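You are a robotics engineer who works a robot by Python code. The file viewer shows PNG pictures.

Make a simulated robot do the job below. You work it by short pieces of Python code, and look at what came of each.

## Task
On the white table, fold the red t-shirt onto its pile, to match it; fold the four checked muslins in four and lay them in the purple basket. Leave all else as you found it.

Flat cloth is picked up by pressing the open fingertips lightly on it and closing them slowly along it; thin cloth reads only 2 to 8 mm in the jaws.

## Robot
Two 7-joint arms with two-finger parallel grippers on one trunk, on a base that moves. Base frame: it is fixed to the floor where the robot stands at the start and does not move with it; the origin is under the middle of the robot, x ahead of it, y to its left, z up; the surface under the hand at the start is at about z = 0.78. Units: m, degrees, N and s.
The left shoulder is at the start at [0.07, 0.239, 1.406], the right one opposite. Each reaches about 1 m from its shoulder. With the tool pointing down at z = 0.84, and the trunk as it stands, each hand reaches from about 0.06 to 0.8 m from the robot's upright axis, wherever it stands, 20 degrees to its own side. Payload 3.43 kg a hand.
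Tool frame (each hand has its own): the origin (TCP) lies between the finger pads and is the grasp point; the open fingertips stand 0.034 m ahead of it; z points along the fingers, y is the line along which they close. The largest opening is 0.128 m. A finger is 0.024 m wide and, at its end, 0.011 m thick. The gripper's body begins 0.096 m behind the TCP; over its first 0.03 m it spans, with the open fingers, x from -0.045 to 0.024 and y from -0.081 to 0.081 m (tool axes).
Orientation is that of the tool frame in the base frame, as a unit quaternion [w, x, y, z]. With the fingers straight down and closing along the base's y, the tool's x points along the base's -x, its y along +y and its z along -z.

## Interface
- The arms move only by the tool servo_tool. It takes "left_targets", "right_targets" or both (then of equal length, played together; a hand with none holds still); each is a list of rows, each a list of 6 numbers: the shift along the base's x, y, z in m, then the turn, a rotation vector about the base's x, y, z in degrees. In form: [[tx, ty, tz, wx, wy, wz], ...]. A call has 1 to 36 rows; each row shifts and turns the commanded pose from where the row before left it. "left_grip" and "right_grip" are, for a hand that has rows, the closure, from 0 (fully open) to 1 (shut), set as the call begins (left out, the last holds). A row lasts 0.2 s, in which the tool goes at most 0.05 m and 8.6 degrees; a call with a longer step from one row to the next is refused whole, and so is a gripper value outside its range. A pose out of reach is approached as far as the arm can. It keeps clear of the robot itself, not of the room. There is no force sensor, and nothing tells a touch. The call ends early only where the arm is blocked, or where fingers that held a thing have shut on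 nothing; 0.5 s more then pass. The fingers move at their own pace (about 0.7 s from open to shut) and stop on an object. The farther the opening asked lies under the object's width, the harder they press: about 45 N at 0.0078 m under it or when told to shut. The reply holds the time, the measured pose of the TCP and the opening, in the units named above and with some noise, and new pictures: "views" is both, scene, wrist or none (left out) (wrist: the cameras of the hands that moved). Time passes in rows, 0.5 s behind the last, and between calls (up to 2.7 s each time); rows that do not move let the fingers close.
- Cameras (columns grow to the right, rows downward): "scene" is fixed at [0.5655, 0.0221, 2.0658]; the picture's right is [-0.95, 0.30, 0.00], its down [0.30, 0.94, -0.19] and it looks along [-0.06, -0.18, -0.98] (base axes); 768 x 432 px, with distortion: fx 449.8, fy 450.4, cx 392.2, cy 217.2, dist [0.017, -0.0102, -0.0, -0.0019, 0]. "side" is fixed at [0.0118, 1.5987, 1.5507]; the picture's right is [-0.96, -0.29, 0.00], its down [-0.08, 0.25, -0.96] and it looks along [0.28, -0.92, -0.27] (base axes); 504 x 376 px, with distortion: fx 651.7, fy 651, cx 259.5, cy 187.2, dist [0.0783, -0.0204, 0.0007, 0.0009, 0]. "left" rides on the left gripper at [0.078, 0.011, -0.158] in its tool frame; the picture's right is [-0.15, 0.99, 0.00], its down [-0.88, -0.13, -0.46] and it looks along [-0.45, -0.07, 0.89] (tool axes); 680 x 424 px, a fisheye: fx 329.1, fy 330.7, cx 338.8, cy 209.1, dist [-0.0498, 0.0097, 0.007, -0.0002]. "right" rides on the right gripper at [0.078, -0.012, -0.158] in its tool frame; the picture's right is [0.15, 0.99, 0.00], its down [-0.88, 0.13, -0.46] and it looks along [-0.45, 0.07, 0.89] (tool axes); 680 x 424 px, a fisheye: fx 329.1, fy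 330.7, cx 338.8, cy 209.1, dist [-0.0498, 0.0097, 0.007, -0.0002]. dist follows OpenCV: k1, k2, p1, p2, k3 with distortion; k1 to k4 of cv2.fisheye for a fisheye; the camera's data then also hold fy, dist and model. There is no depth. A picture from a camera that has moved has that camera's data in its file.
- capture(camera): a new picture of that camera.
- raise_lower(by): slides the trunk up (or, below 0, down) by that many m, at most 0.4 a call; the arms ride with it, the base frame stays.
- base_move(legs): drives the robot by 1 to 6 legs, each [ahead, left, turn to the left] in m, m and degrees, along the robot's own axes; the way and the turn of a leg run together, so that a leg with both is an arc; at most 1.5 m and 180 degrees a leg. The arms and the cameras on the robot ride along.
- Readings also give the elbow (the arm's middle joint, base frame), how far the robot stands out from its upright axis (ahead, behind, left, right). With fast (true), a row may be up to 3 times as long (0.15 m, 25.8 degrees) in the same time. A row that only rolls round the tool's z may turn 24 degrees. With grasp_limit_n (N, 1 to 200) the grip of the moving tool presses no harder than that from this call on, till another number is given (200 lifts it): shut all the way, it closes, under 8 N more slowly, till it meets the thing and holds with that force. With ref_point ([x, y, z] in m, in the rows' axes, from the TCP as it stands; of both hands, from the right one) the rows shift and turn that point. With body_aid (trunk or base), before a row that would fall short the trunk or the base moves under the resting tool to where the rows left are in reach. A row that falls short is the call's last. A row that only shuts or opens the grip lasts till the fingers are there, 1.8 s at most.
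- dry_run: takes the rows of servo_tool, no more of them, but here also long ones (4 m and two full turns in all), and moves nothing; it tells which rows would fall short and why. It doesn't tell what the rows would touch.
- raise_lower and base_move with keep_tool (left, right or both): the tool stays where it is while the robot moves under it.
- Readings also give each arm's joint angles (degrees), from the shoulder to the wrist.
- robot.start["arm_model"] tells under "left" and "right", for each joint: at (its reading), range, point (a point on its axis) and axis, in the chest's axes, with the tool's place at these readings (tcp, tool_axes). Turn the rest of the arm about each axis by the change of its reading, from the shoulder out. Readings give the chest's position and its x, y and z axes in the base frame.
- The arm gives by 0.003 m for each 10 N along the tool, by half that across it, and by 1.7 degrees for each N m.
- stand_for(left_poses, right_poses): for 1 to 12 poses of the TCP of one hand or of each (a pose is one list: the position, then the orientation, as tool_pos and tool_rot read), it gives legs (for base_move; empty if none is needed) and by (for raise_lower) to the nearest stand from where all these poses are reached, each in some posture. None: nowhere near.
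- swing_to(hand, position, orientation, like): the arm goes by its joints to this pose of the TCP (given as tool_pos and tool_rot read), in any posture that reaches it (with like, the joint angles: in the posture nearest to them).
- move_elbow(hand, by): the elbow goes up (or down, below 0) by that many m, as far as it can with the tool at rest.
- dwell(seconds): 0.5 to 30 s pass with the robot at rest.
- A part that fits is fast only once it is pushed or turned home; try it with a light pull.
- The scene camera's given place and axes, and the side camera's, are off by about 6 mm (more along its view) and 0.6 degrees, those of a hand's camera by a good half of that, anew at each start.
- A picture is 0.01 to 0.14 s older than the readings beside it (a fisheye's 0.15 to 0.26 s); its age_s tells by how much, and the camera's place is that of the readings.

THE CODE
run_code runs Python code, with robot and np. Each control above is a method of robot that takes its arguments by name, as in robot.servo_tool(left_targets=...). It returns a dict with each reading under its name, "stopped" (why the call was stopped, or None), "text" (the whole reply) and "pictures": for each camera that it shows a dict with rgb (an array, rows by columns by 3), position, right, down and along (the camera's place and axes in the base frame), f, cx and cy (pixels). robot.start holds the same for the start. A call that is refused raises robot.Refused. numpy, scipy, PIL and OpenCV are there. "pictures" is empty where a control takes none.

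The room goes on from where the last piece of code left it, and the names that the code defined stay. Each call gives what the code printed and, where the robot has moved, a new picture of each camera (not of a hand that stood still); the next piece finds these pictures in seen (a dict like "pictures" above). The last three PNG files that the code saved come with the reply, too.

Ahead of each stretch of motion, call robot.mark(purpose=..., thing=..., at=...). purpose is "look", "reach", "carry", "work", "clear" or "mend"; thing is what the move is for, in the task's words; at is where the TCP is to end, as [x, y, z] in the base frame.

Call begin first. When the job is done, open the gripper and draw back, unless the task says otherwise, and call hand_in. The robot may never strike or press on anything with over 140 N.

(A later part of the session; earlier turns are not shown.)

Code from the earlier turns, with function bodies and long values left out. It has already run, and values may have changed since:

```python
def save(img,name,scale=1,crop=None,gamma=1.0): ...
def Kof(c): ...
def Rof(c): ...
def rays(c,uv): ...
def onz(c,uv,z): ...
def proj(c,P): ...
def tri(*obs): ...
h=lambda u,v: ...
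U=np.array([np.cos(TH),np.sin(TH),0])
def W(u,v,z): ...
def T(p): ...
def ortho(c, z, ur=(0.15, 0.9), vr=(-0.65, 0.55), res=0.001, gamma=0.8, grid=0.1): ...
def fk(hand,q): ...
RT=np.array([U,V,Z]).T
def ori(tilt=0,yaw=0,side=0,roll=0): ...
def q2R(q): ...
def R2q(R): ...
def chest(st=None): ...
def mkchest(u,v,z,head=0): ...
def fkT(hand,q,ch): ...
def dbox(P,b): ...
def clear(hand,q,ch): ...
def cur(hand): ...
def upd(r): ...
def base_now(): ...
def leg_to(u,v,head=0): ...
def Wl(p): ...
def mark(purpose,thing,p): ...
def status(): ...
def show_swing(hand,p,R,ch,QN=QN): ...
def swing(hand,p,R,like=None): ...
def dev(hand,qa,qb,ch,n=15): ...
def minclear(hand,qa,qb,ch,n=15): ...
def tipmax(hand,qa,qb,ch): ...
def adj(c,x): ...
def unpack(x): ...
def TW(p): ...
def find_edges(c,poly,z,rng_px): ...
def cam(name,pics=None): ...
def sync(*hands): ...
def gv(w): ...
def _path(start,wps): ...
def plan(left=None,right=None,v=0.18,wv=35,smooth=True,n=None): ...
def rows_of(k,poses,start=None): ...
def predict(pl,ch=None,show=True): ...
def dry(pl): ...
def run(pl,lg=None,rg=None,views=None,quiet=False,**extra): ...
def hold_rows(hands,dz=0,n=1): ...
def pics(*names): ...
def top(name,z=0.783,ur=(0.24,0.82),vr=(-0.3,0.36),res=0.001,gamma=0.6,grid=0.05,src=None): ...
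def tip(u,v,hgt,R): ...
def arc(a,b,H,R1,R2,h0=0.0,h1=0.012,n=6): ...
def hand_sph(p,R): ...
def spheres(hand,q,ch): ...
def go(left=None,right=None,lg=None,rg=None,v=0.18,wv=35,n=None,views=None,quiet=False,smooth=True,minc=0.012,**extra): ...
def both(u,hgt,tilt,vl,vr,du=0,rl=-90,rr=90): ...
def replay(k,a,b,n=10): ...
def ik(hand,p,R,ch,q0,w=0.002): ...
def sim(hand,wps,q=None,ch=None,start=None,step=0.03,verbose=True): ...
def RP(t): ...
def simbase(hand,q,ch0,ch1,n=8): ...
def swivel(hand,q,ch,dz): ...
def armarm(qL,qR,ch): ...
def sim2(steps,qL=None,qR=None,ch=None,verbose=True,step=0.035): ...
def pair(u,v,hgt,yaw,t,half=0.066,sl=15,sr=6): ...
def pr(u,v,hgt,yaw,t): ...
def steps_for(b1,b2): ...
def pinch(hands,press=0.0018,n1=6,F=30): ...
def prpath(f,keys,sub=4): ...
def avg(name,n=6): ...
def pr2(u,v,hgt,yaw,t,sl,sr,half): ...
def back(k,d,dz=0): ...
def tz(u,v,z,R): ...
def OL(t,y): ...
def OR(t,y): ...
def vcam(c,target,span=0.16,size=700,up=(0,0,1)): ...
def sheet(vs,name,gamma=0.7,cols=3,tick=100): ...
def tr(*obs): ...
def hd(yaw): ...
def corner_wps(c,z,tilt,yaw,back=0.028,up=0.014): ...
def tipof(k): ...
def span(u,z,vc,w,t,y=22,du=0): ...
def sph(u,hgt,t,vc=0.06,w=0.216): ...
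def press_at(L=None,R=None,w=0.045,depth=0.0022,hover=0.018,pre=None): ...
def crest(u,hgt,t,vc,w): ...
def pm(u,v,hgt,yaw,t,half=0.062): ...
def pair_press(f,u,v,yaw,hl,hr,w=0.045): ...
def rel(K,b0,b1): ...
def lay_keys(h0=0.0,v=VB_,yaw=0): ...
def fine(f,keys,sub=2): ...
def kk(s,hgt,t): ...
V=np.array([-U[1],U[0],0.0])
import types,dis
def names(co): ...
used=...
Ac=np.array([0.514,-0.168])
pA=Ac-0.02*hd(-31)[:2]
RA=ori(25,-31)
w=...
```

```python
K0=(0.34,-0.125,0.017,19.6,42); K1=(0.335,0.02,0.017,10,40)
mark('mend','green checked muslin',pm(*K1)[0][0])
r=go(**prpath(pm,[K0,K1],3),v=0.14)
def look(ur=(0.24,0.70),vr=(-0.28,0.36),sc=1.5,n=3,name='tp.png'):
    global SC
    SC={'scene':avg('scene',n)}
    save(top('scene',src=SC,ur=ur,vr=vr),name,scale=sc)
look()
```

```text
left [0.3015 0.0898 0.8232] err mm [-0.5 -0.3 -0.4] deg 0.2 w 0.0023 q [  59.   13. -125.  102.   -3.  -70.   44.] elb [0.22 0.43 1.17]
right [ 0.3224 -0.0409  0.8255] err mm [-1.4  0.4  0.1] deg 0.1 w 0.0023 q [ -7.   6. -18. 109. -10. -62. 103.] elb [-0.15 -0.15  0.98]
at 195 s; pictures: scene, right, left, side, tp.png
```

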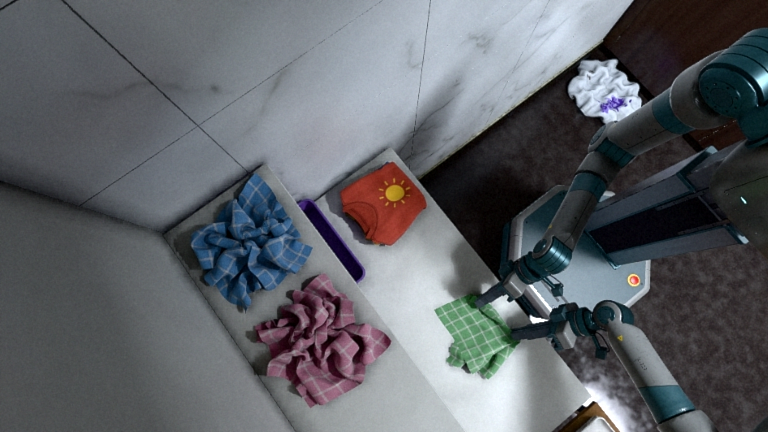

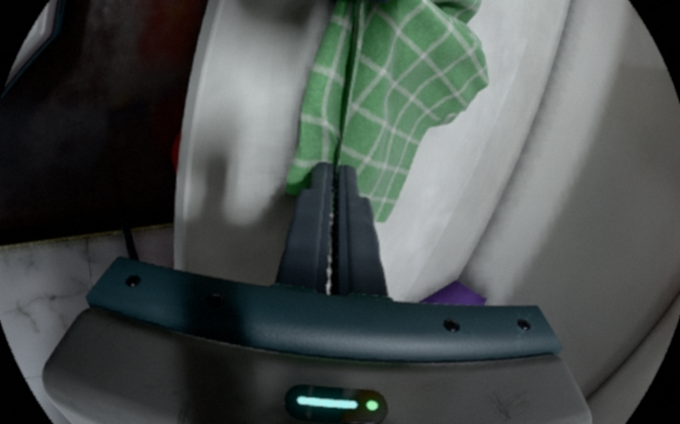

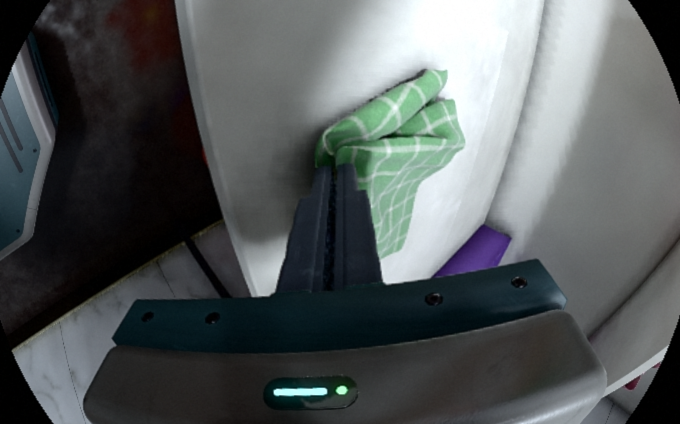

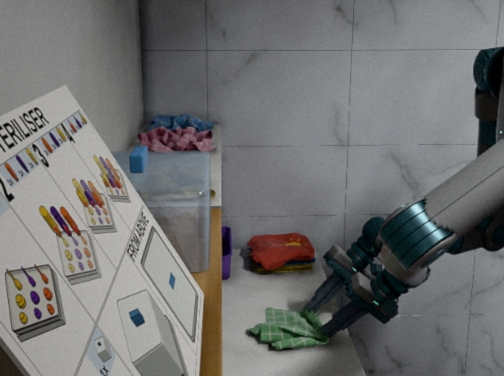

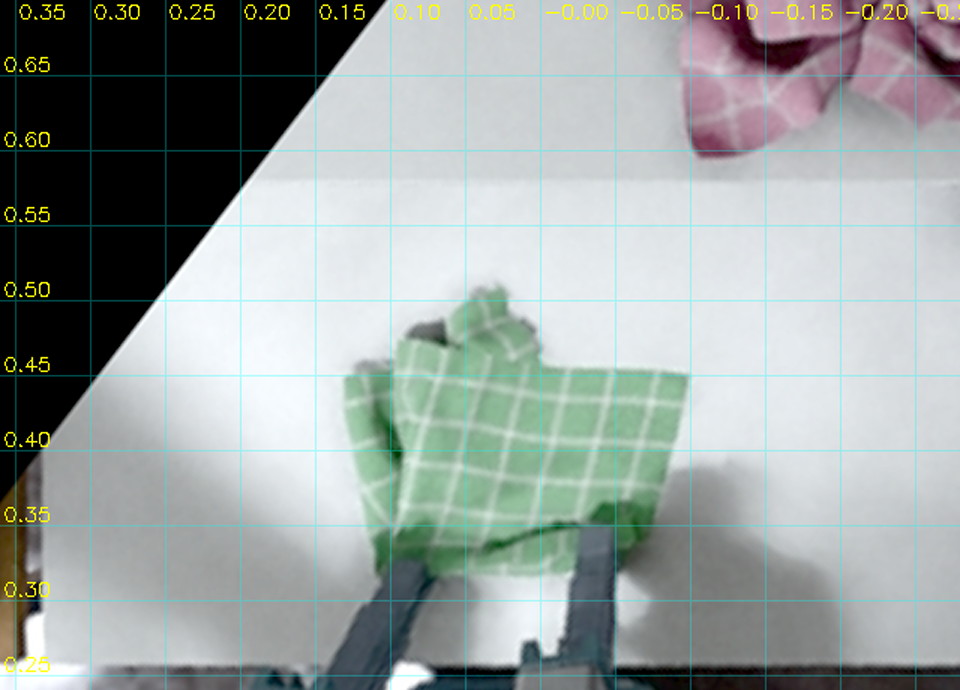

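```python
Ac=np.array([0.451,-0.099]); pA=Ac-0.021*hd(-52)[:2]; RA=ori(22,-42)
rw=tip(0.315,-0.18,0.06,ori(42,15,0,-55))
WL=[back('left',0.025,0.012),tip(0.38,0.03,0.065,ori(30,-15,0,-50)),tip(pA[0]-0.006,pA[1]+0.006,0.03,RA)]
WR=[back('right',0.025,0.012),tip(0.315,-0.13,0.06,ori(42,14,0,-70)),rw]
q,w=sim2([('m',a,b) for a,b in zip(WL,WR)]+[('m',tip(pA[0],pA[1],0.0,RA),None),('m',tip(0.43,0.12,0.15,ori(35,-25)),None),('m',None,tip(0.47,-0.02,0,ori(25,0))),('m',*sph(0.57,0.3,55,0.06,0.25))])
print({a:b for a,b in w.items() if b<0.08})
```

```text
m L [0.29 0.1  0.85] [  61   14 -125  108   -2  -74   43] [0.23 0.44 1.18] R [ 0.31 -0.04  0.86] [ -8   6 -18 115 -10 -67 102] [-0.16 -0.15  0.98] {'arms': 0.022, '_p': (4, 10), 'body': 0.031}
m L [0.36 0.03 0.88] [  64    7 -109   93   29  -69   42] [0.25 0.38 1.21] R [ 0.29 -0.14  0.87] [ -9  30 -19 118  13 -57  88] [-0.16 -0.33  1.03] {}
m L [ 0.42 -0.07  0.84] [ 58  -6 -96  59  50 -54  35] [0.23 0.28 1.18] R [ 0.29 -0.19  0.87] [ -9  42 -22 116  18 -49  78] [-0.15 -0.39  1.08] {}
m L [ 0.43 -0.07  0.81] [ 56  -9 -96  50  51 -50  31] [0.21 0.26 1.17] R [ 0.29 -0.19  0.87] [ -9  42 -22 116  18 -49  78] [-0.15 -0.39  1.08] {}
m L [0.41 0.13 0.96] [ 58  25 -89 106  28 -68  64] [0.21 0.51 1.2 ] R [ 0.29 -0.19  0.87] [ -9  42 -22 116  18 -49  78] [-0.15 -0.39  1.08] {}
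m L [0.41 0.13 0.96] [ 58  25 -89 106  28 -68  64] [0.21 0.51 1.2 ] R [ 0.46 -0.02  0.81] [ 30  19 -50  82  17 -71  45] [ 0.09 -0.23  1.06] {}
m L [0.54 0.2  1.1 ] [ 65  34 -82 104  22 -55  62] [0.21 0.57 1.25] R [ 0.54 -0.08  1.1 ] [ 41  37 -44 105  33 -57  27] [ 0.12 -0.36  1.15] {}
{'lshelf': 0.048, 'rshelf': 0.048, 'arms': 0.022, 'body': 0.031, '-err': 0.05}
at 195 s; pictures: none, as the robot has not moved
```

```python
mark('mend','green checked muslin',tip(pA[0],pA[1],0,RA)[0])
run(hold_rows(['left','right'],0,1),lg=0.02,rg=0.02,quiet=True)
r=go(left=WL,right=WR,lg=0.036,rg=0.036,v=[0.08,0.16,0.16],wv=45)
Lp={'left':avg('left',3)}
save(top('left',src=Lp,ur=(0.33,0.55),vr=(-0.18,0.06),res=0.0004,grid=0.02),'l.png',scale=1.2)
look()
```

```text
left [ 0.4233 -0.0688  0.8428] err mm [ 0.7 -0.8 -1.2] deg 0.2 w 0.0363 q [ 58.  -6. -97.  60.  50. -54.  36.] elb [0.23 0.28 1.18]
right [ 0.2918 -0.1866  0.8672] err mm [-1.2 -0.7 -0.6] deg 0.2 w 0.0363 q [ -9.  42. -22. 117.  18. -50.  79.] elb [-0.16 -0.39  1.08]
at 200 s; pictures: scene, right, left, side, l.png, tp.png
```

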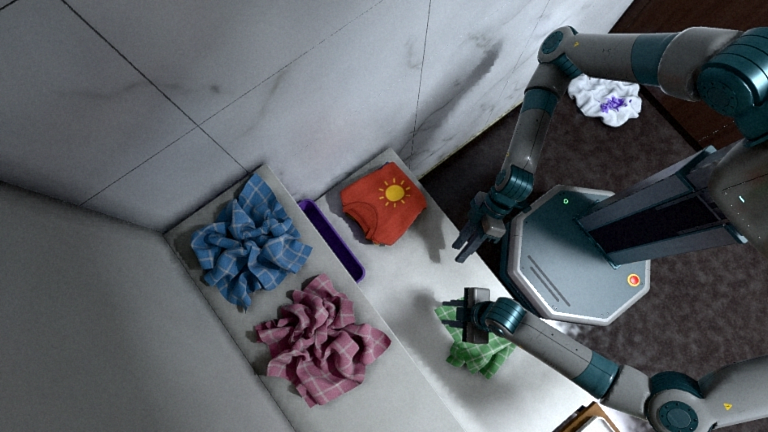

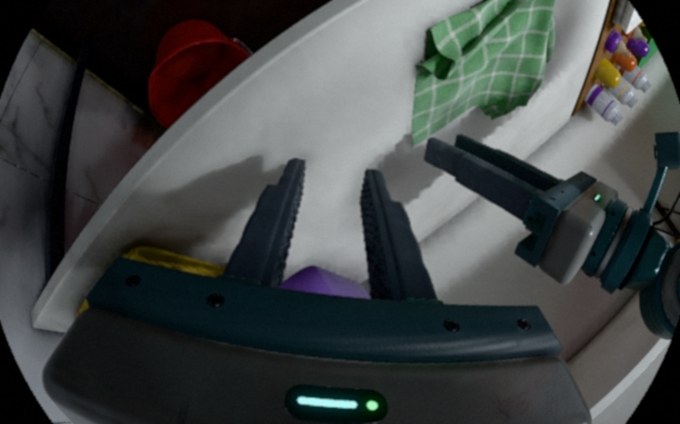

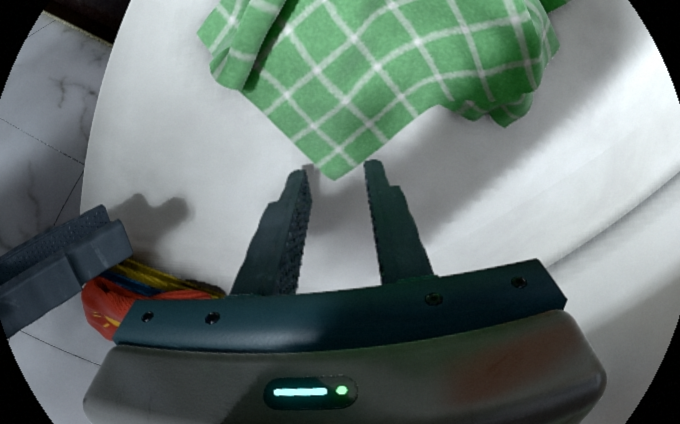

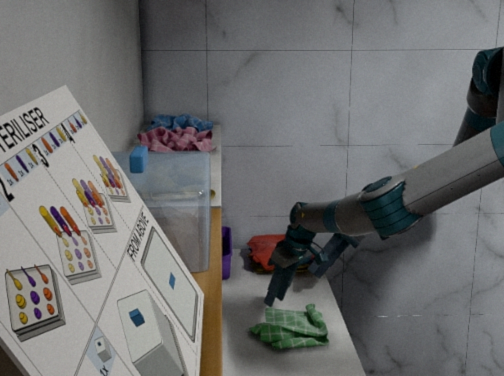

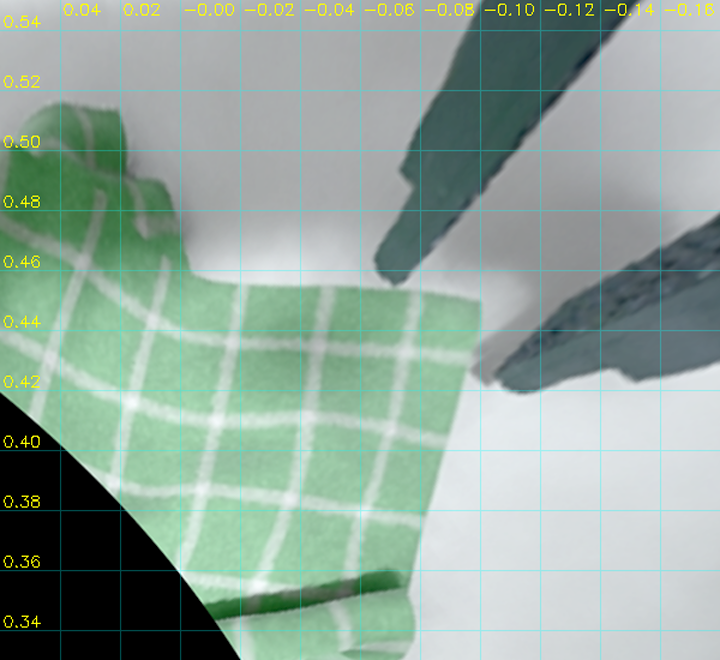

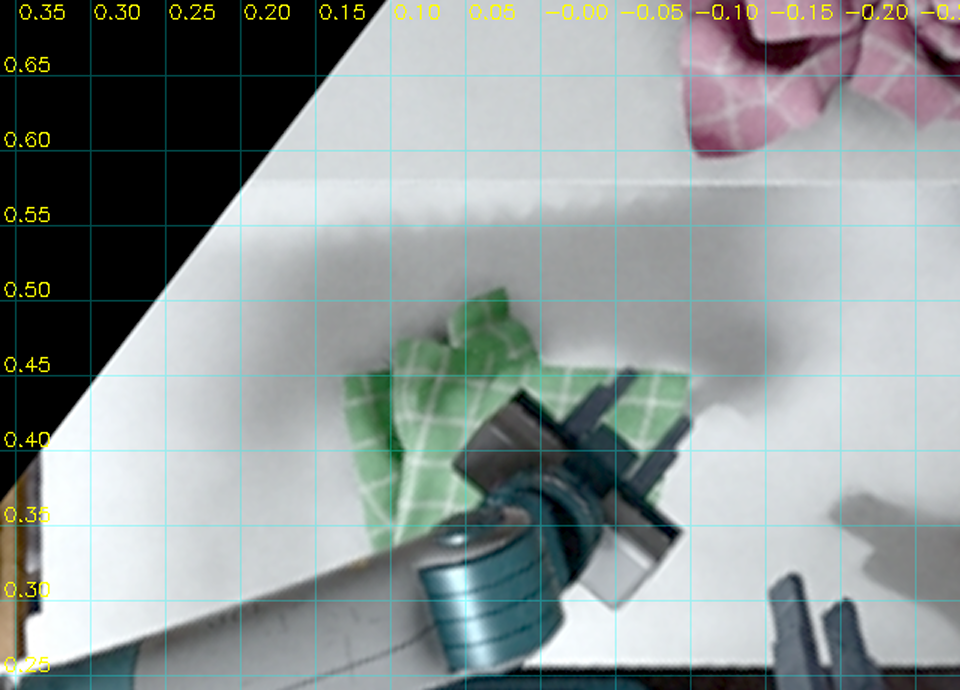

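```python
pA=np.array([0.450,-0.100])-0.027*hd(-50)[:2]; RA=ori(22,-46)
r=go(left=[tip(pA[0],pA[1],0.012,RA),tip(pA[0],pA[1],0.0012,RA)],v=[0.08,0.04])
r=pinch(['left'],F=30)
```

```text
left [ 0.4245 -0.0713  0.8172] err mm [ 0.7 -1.2  2. ] deg 0.2 w 0.0363 q [ 56.  -8. -97.  54.  52. -50.  28.] elb [0.22 0.27 1.17]
mid [0.0023]
left [ 0.4244 -0.0716  0.8172] err mm [ 0.7 -1.5  0.8] deg 0.4 w 0.0021 q [ 57.  -7. -98.  54.  53. -49.  28.] elb [0.22 0.27 1.17]
at 205 s; pictures: scene, left, side
```

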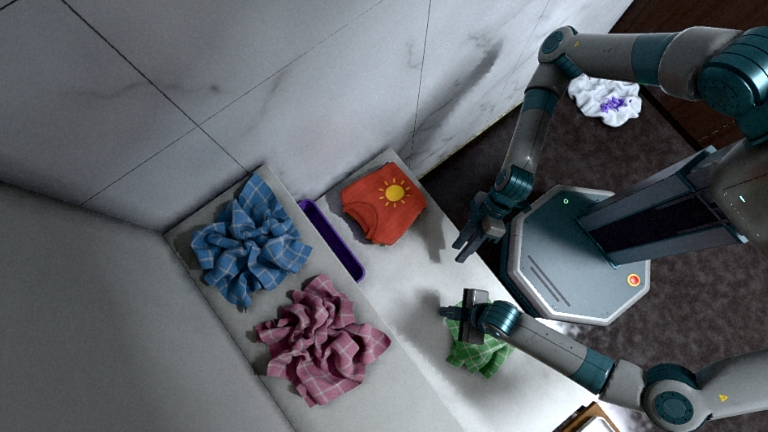

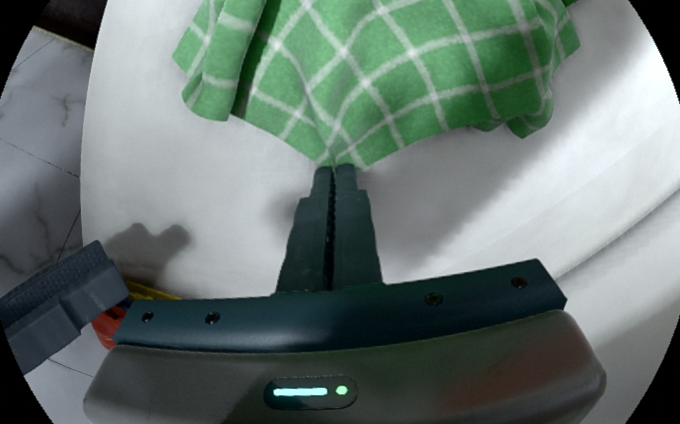

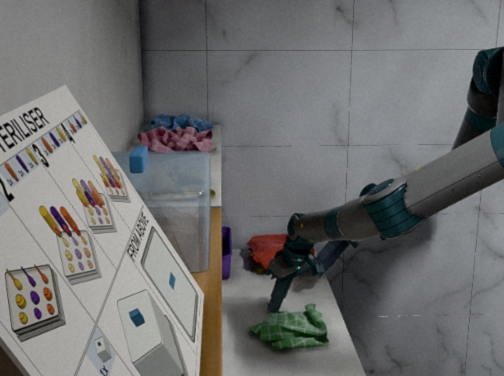

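```python
r=go(left=[tip(0.425,-0.06,0.06,ori(24,-42)),tip(0.40,0.02,0.125,ori(30,-30)),tip(0.385,0.10,0.135,ori(35,-22))],v=0.17)
look()
Q={k:avg(k,4) for k in('scene','left','right','side')}; cq={k:cam(k,Q) for k in Q}
tg=(0.42,0.0,0.80)
VV=[vcam(cq['scene'],tg,0.26,640,up=(1,0,0)),vcam(cq['right'],tg,0.26,640),vcam(cq['left'],tg,0.26,640)]
sheet(VV,'v.png',cols=3)
```

```text
left [0.3674 0.1061 0.9445] err mm [ 0.5 -1.2 -0.9] deg 0.2 w 0.0021 q [ 57.  22. -94. 110.  22. -74.  75.] elb [0.22 0.49 1.18]
at 208 s; pictures: scene, left, side, tp.png, v.png
```

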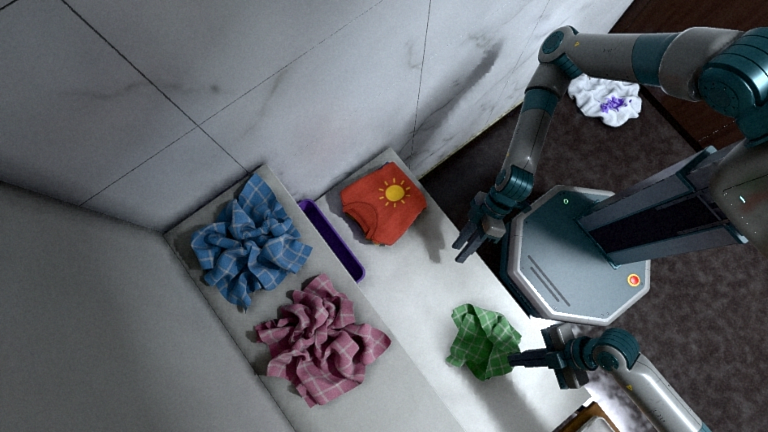

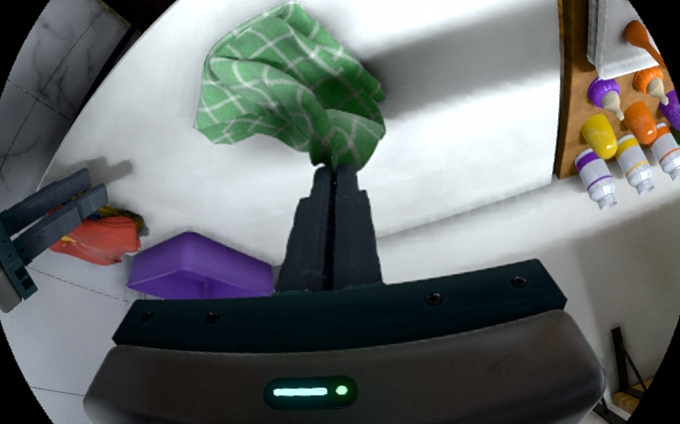

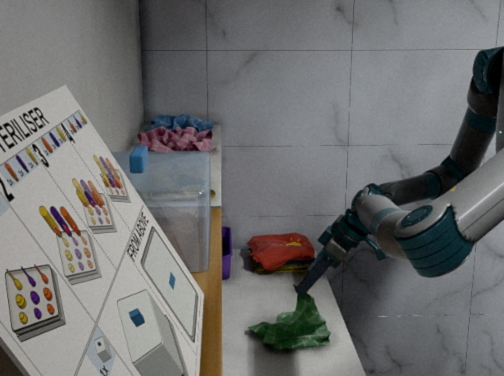

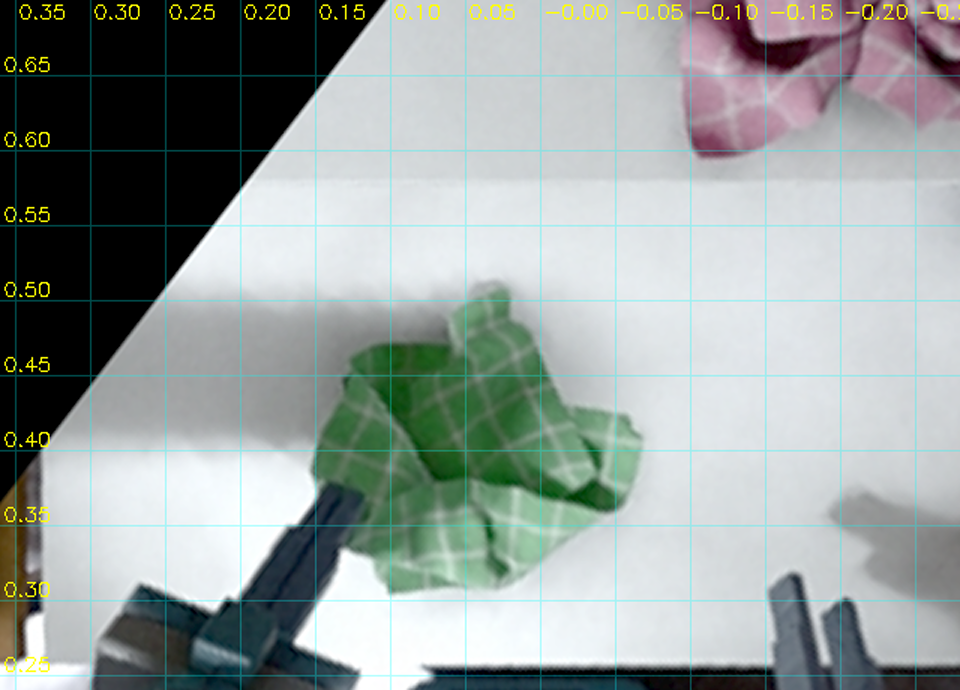

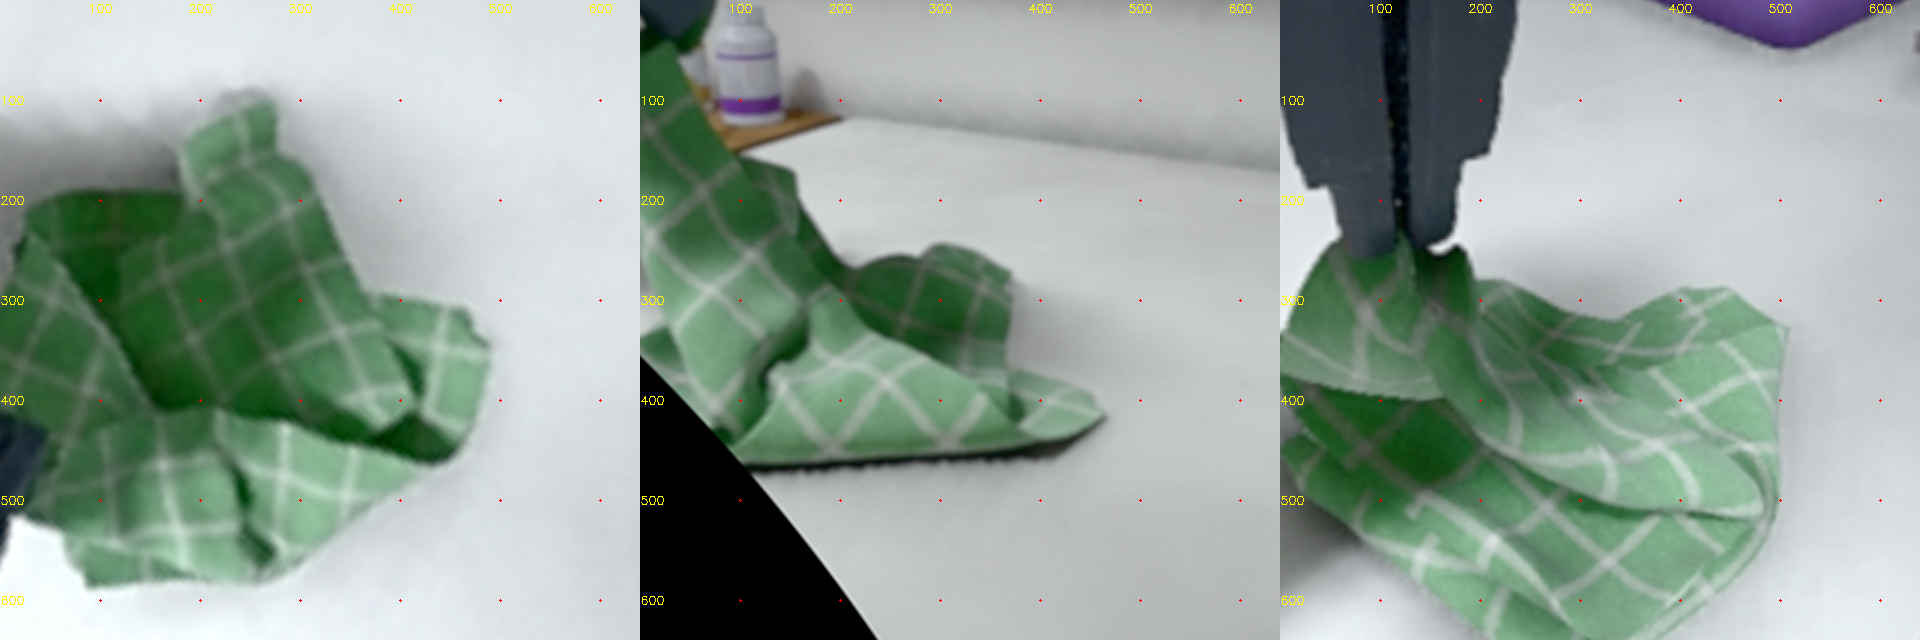

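```python
print(tr((VV[0],(490,348)),(VV[1],(465,415)),(VV[2],(508,328))))
print(tr((VV[0],(467,308)),(VV[2],(447,288))))
print(tr((VV[0],(450,460)),(VV[1],(375,438))))
print(tr((VV[0],(275,102)),(VV[1],(372,272))))
RB=ori(15,20,0,50)
q,w=sim2([('m',None,tip(0.40,-0.075,0.05,RB)),('m',None,tip(0.405,-0.055,0.0,RB)),('m',*sph(0.57,0.3,55,0.06,0.25))]);print({a:b for a,b in w.items() if b<0.08})
RB=ori(15,10,0,-90)
q,w=sim2([('m',None,tip(0.40,-0.075,0.05,RB)),('m',None,tip(0.405,-0.055,0.0,RB)),('m',*sph(0.57,0.3,55,0.06,0.25))]);print({a:b for a,b in w.items() if b<0.08})
```

```text
(array([ 0.3954, -0.0718,  0.7813]), [0.013, 0.0075, 0.0176])
(array([ 0.417 , -0.0638,  0.7839]), [0.009, 0.009])
(array([ 0.363 , -0.0535,  0.7921]), [0.0011, 0.0011])
(array([0.5078, 0.0209, 0.7868]), [0.0005, 0.0005])
m L [0.36 0.11 0.95] [ 57  22 -94 110  22 -74  75] [0.22 0.49 1.18] R [ 0.39 -0.08  0.87] [ 42  37 -68  97  43 -72 -14] [ 0.12 -0.35  1.15] {}
m L [0.36 0.11 0.95] [ 57  22 -94 110  22 -74  75] [0.22 0.49 1.18] R [ 0.4  -0.06  0.82] [ 40  32 -70  89  41 -68 -15] [ 0.12 -0.32  1.12] {}
m L [0.54 0.2  1.1 ] [ 69  34 -87 104  22 -54  66] [0.22 0.57 1.27] R [ 0.54 -0.08  1.1 ] [ 39  36 -40 105  32 -59  24] [ 0.11 -0.35  1.14] {}
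{'lshelf': 0.048, 'rshelf': 0.048, 'rwall': 0.06, 'arms': 0.074, '-err': 0.05}
m L [0.36 0.11 0.95] [ 57  22 -94 110  22 -74  75] [0.22 0.49 1.18] R [ 0.39 -0.08  0.87] [ 18  14 -22  97  16 -94 103] [ 0.03 -0.21  1.02] {'arms': 0.034, '_p': (0, 10)}
m L [0.36 0.11 0.95] [ 57  22 -94 110  22 -74  75] [0.22 0.49 1.18] R [ 0.4  -0.06  0.82] [ 17  11 -24  89  14 -86 103] [ 0.02 -0.19  1.01] {'arms': 0.039, '_p': (0, 10)}
m L [0.54 0.2  1.1 ] [ 69  34 -87 104  22 -54  66] [0.22 0.57 1.27] R [ 0.54 -0.08  1.1 ] [ 43  39 -48 105  32 -55  30] [ 0.12 -0.37  1.17] {}
{'lshelf': 0.048, 'rshelf': 0.048, 'arms': 0.034, 'body': 0.058, '-err': 0.05}
at 208 s; pictures: none, as the robot has not moved
```

```python
RB=ori(15,20,0,50)
mark('mend','green checked muslin',tip(0.405,-0.055,0,RB)[0])
r=go(right=[tip(0.398,-0.075,0.045,RB)],rg=0.032,v=0.17,wv=70)
Q={k:avg(k,4) for k in('scene','left','right')}; cq={k:cam(k,Q) for k in Q}
tg=(0.40,-0.045,0.79)
VV=[vcam(cq['right'],tg,0.14,640),vcam(cq['left'],tg,0.14,640)]
sheet(VV,'v.png',cols=2)
save(top('right',z=0.785,src=Q,ur=(0.33,0.53),vr=(-0.12,0.08),res=0.0003,grid=0.02),'l.png',scale=1.2)
```

```text
Traceback (most recent call last):
  File "code96", line 3, in <module>
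    r=go(right=[tip(0.398,-0.075,0.045,RB)],rg=0.032,v=0.17,wv=70)
  File "code25", line 23, in go
    return run(pl,lg,rg,views,quiet,**extra)
  File "code19", line 57, in run
    r=upd(robot.servo_tool(**kw,**extra))
          ~~~~~~~~~~~~~~~~^^^^^^^^^^^^^^
Refused: row 2 steps farther than a row can; nothing moved
at 208 s; pictures: scene, side
```

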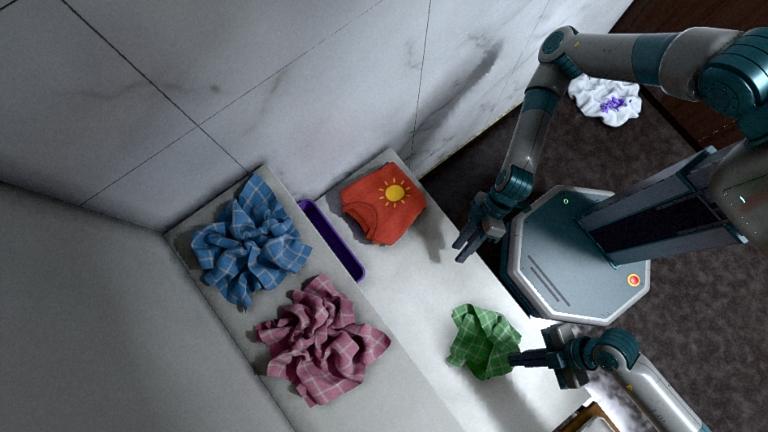

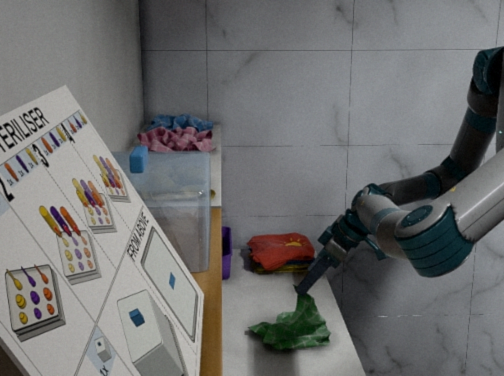

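```python
r=go(right=[tip(0.398,-0.075,0.045,RB)],rg=0.032,v=0.17,wv=42)
Q={k:avg(k,4) for k in('scene','left','right')}; cq={k:cam(k,Q) for k in Q}
tg=(0.40,-0.045,0.79)
VV=[vcam(cq['right'],tg,0.14,640),vcam(cq['left'],tg,0.14,640)]
sheet(VV,'v.png',cols=2)
save(top('right',z=0.785,src=Q,ur=(0.33,0.53),vr=(-0.12,0.08),res=0.0003,grid=0.02),'l.png',scale=1.2)
```

```text
right [ 0.3882 -0.0787  0.8587] err mm [-1.5 -0.6 -1.6] deg 0.1 w 0.0323 q [ 43.  38. -71.  98.  43. -71. -12.] elb [ 0.12 -0.36  1.15]
at 211 s; pictures: scene, right, side, v.png, l.png
```

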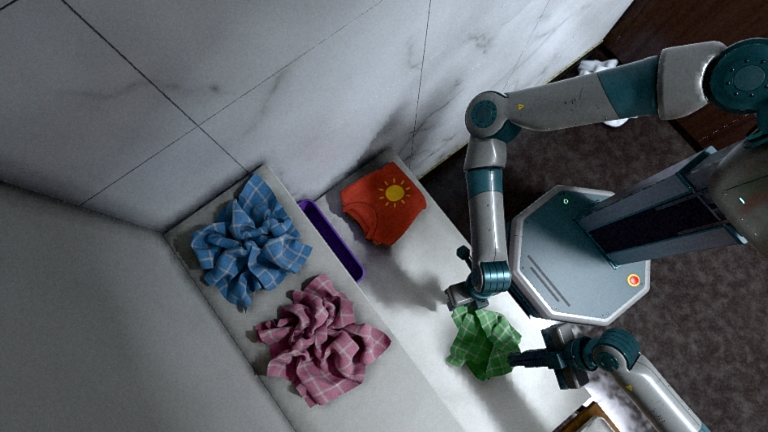

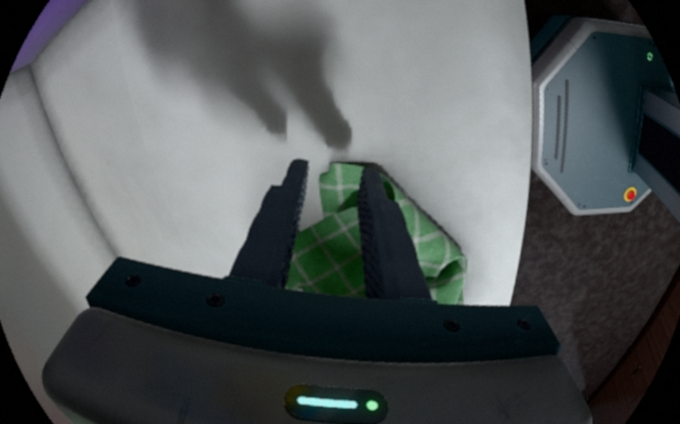

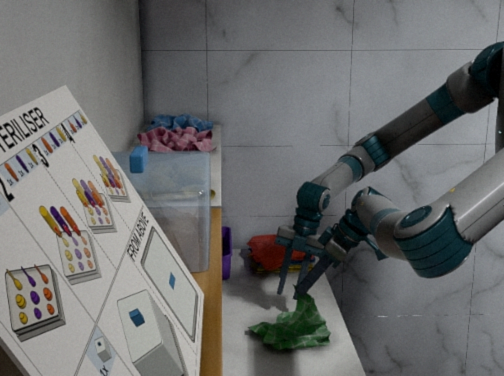

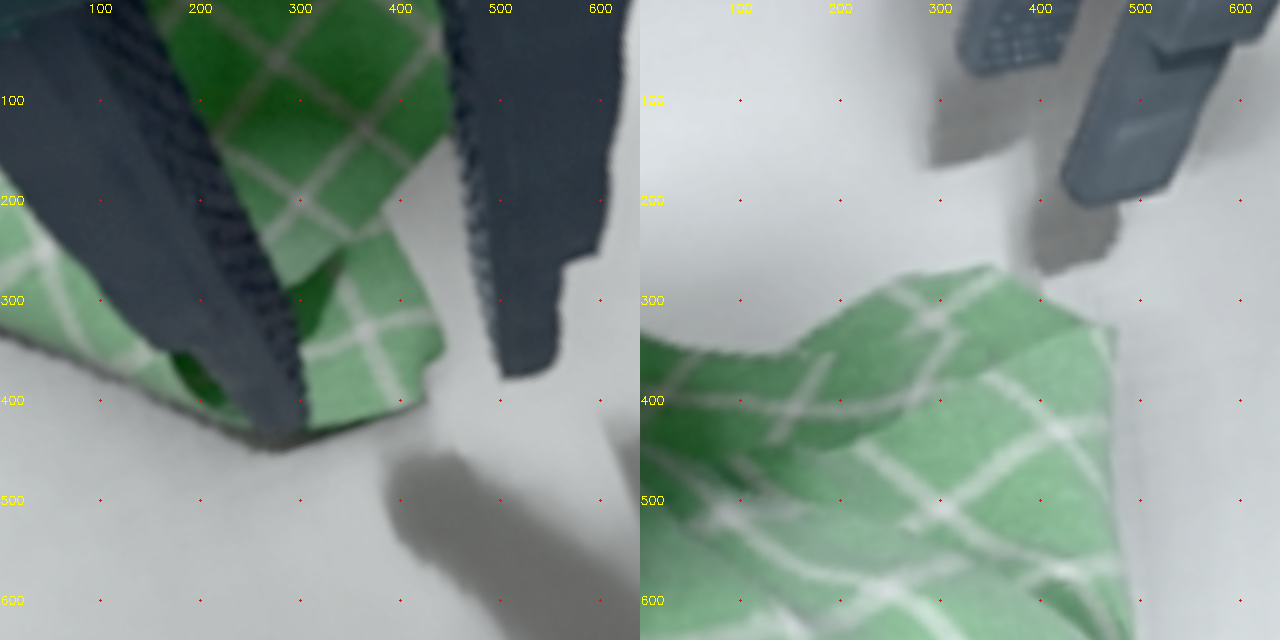

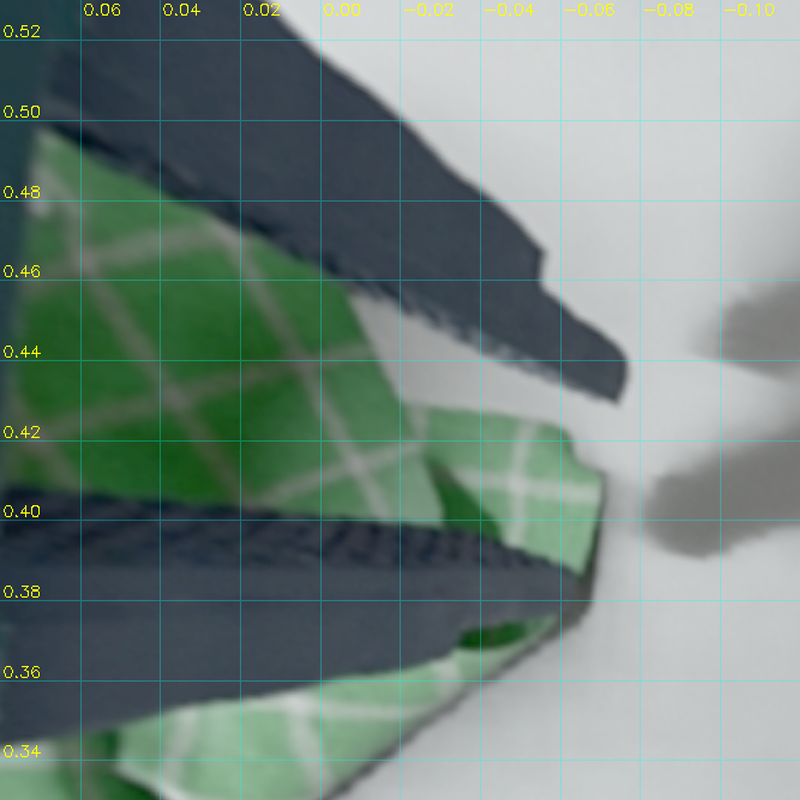

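```python
RB=ori(10,74)
q,w=sim2([('m',None,tip(0.402,-0.059,0.0,RB))]);print({a:b for a,b in w.items() if b<0.08})
if min(w['rwall'],w['arms'])>0.03:
    r=go(right=[tip(0.402,-0.062,0.018,RB),tip(0.402,-0.058,-0.0005,RB)],rg=0.028,v=[0.08,0.04])
    r=pinch(['right'],F=30)
```

```text
m L [0.37 0.11 0.95] [ 58  22 -94 110  22 -75  75] [0.22 0.49 1.18] R [ 0.4  -0.06  0.82] [ 44  32 -70  80  58 -69 -30] [ 0.14 -0.32  1.14] {}
{'-err': 0.05}
right [ 0.3987 -0.0643  0.8162] err mm [-1.7 -0.6  0.7] deg 0.4 w 0.0283 q [ 44.  32. -71.  81.  59. -68. -29.] elb [ 0.14 -0.32  1.14]
mid [0.0023]
right [ 0.3989 -0.0633  0.8162] err mm [-1.5  0.4 -0.3] deg 0.3 w 0.0021 q [ 44.  32. -71.  81.  59. -69. -29.] elb [ 0.14 -0.32  1.14]
at 217 s; pictures: scene, right, side
```

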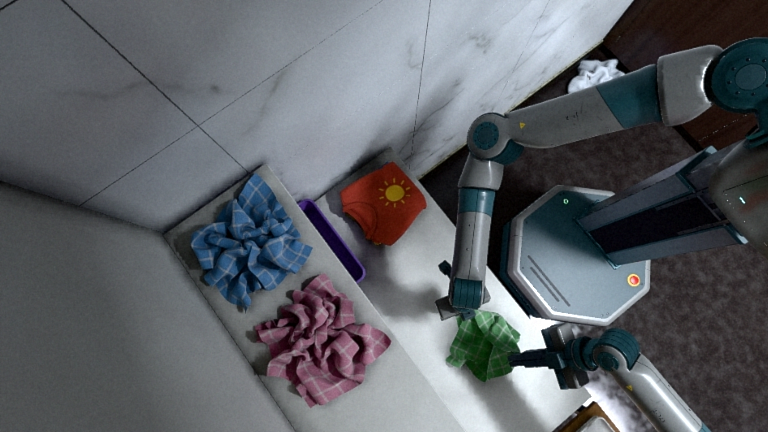

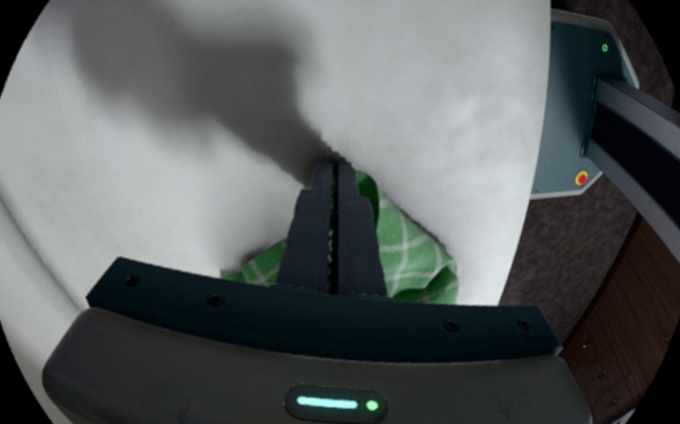

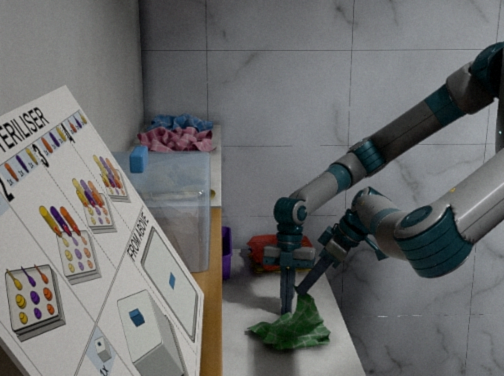

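```python
a=sph(0.50,0.345,48,0.05,0.235)
WL=[tip(0.40,0.125,0.17,ori(36,-22)),a[0]]
WR=[tip(0.415,-0.07,0.12,ori(22,50)),a[1]]
q,w=sim2([('m',x,y) for x,y in zip(WL,WR)]);print({a_:b for a_,b in w.items() if b<0.08})
mark('mend','green checked muslin',a[0][0])
r=go(left=WL,right=WR,v=0.17,grasp_limit_n=200)
```

```text
m L [0.38 0.13 0.98] [ 60  26 -93 114  25 -74  73] [0.22 0.52 1.21] R [ 0.41 -0.08  0.93] [ 42  42 -60 101  56 -69  -1] [ 0.11 -0.38  1.17] {}
m L [0.48 0.18 1.15] [ 73  34 -84 116  33 -70  67] [0.23 0.57 1.3 ] R [ 0.48 -0.08  1.15] [ 45  42 -45 118  39 -73  34] [ 0.12 -0.39  1.19] {}
{'-err': 0.05}
left [0.4773 0.1764 1.1495] err mm [ 0.7 -0.6 -0.8] deg 0.3 w 0.0021 q [ 73.  34. -84. 117.  32. -71.  67.] elb [0.23 0.57 1.3 ]
right [ 0.4751 -0.0776  1.1492] err mm [-1.5 -0.6 -1.1] deg 0.3 w 0.0017 q [ 45.  43. -45. 119.  39. -73.  34.] elb [ 0.12 -0.4   1.19]
at 220 s; pictures: scene, right, left, side
```

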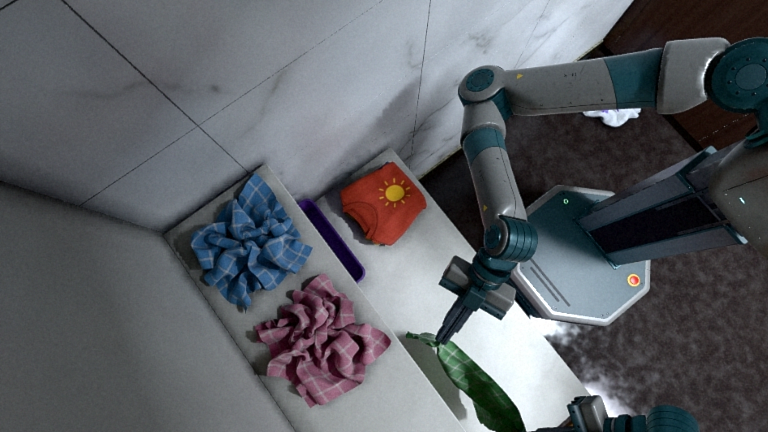

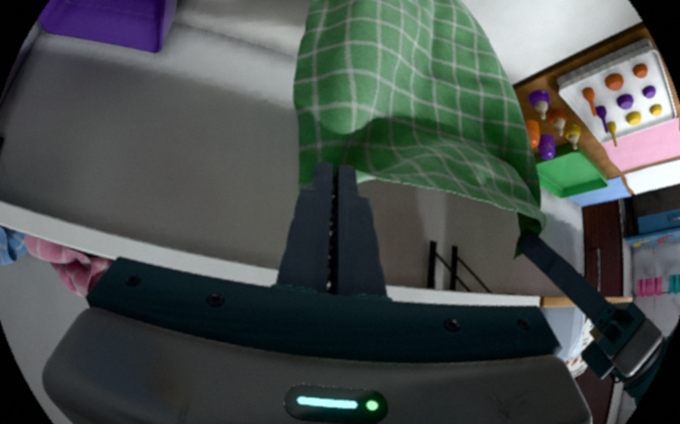

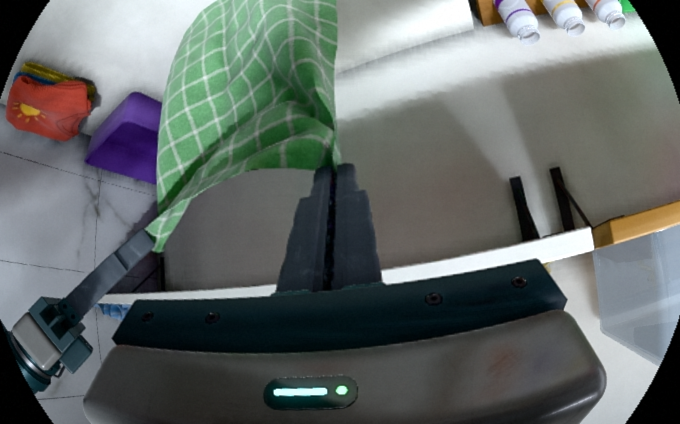

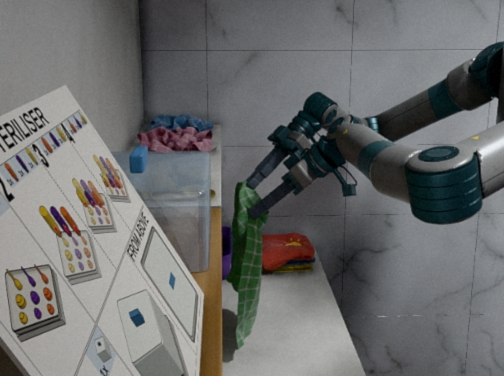

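```python
ks=[(0.56,0.33,57,0.05,0.25),(0.595,0.305,60,0.05,0.255),(0.58,0.25,58,0.05,0.255),(0.455,0.125,45,0.05,0.255),(0.36,0.035,36,0.05,0.255),(0.315,0.010,33,0.05,0.255)]
P_=[sph(*k) for k in ks]
q,w=sim2([('m',*p) for p in P_],verbose=False);print({a_:b for a_,b in w.items() if b<0.08})
mark('mend','green checked muslin',P_[-1][0][0])
r=go(left=[p[0] for p in P_],right=[p[1] for p in P_],v=0.17)
look()
```

```text
{'lshelf': 0.032, 'rshelf': 0.032, '-err': 0.05}
clearance {('left', 'shelf'): 0.032, ('right', 'shelf'): 0.032}
left [0.2982 0.1831 0.8206] err mm [ 0.4 -1.3 -0.4] deg 0.3 w 0.0021 q [ 42.  31. -95. 108.   8. -65.  74.] elb [0.13 0.55 1.12]
right [ 0.2956 -0.0837  0.819 ] err mm [-2.3  0.8 -2. ] deg 0.3 w 0.0017 q [ 12.  42. -52. 111.  15. -56.  37.] elb [-0.04 -0.38  1.08]
at 225 s; pictures: scene, right, left, side, tp.png
```

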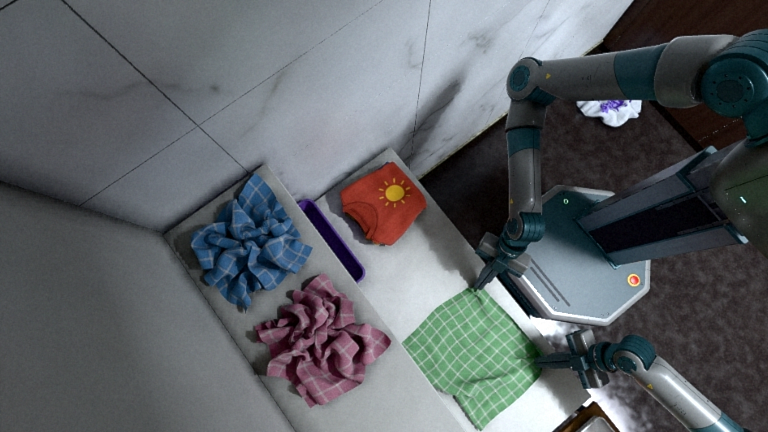

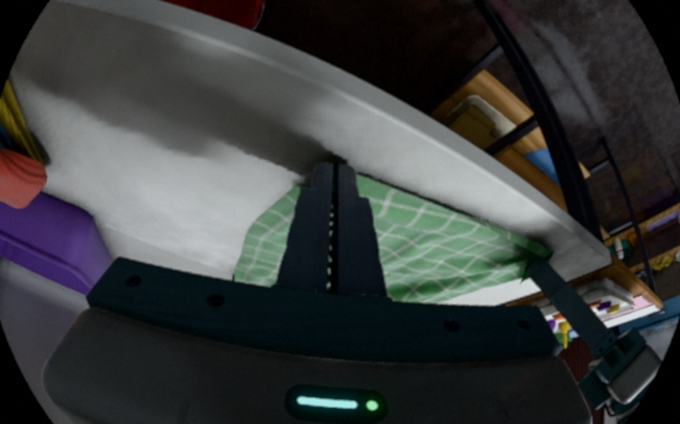

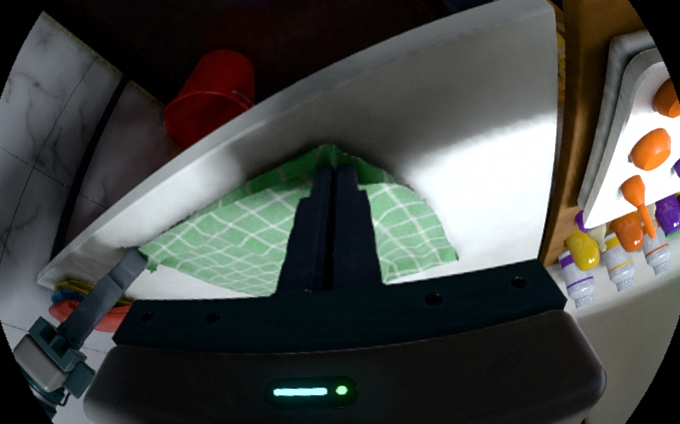

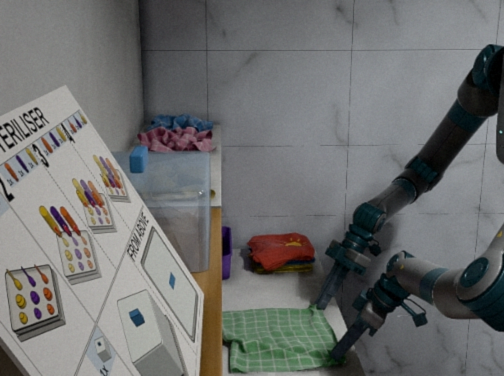

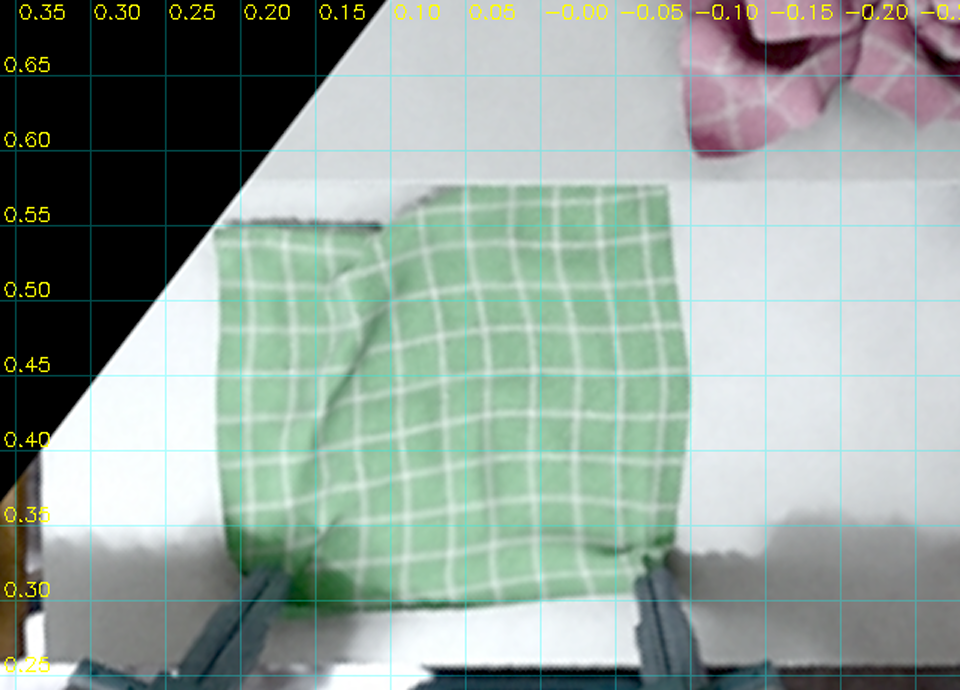

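```python
Q={k:avg(k,10) for k in('scene','side','left')}
a=top('scene',src=Q,z=0.785,ur=(0.27,0.59),vr=(-0.02,0.25),res=0.0004,grid=0.1,gamma=1.0)
b=top('side',src=Q,z=0.785,ur=(0.27,0.59),vr=(-0.02,0.25),res=0.0004,grid=0.1,gamma=0.8)
save(np.hstack([a,b]),'v.png',scale=1.2)
```

```text
at 225 s; pictures: v.png
```

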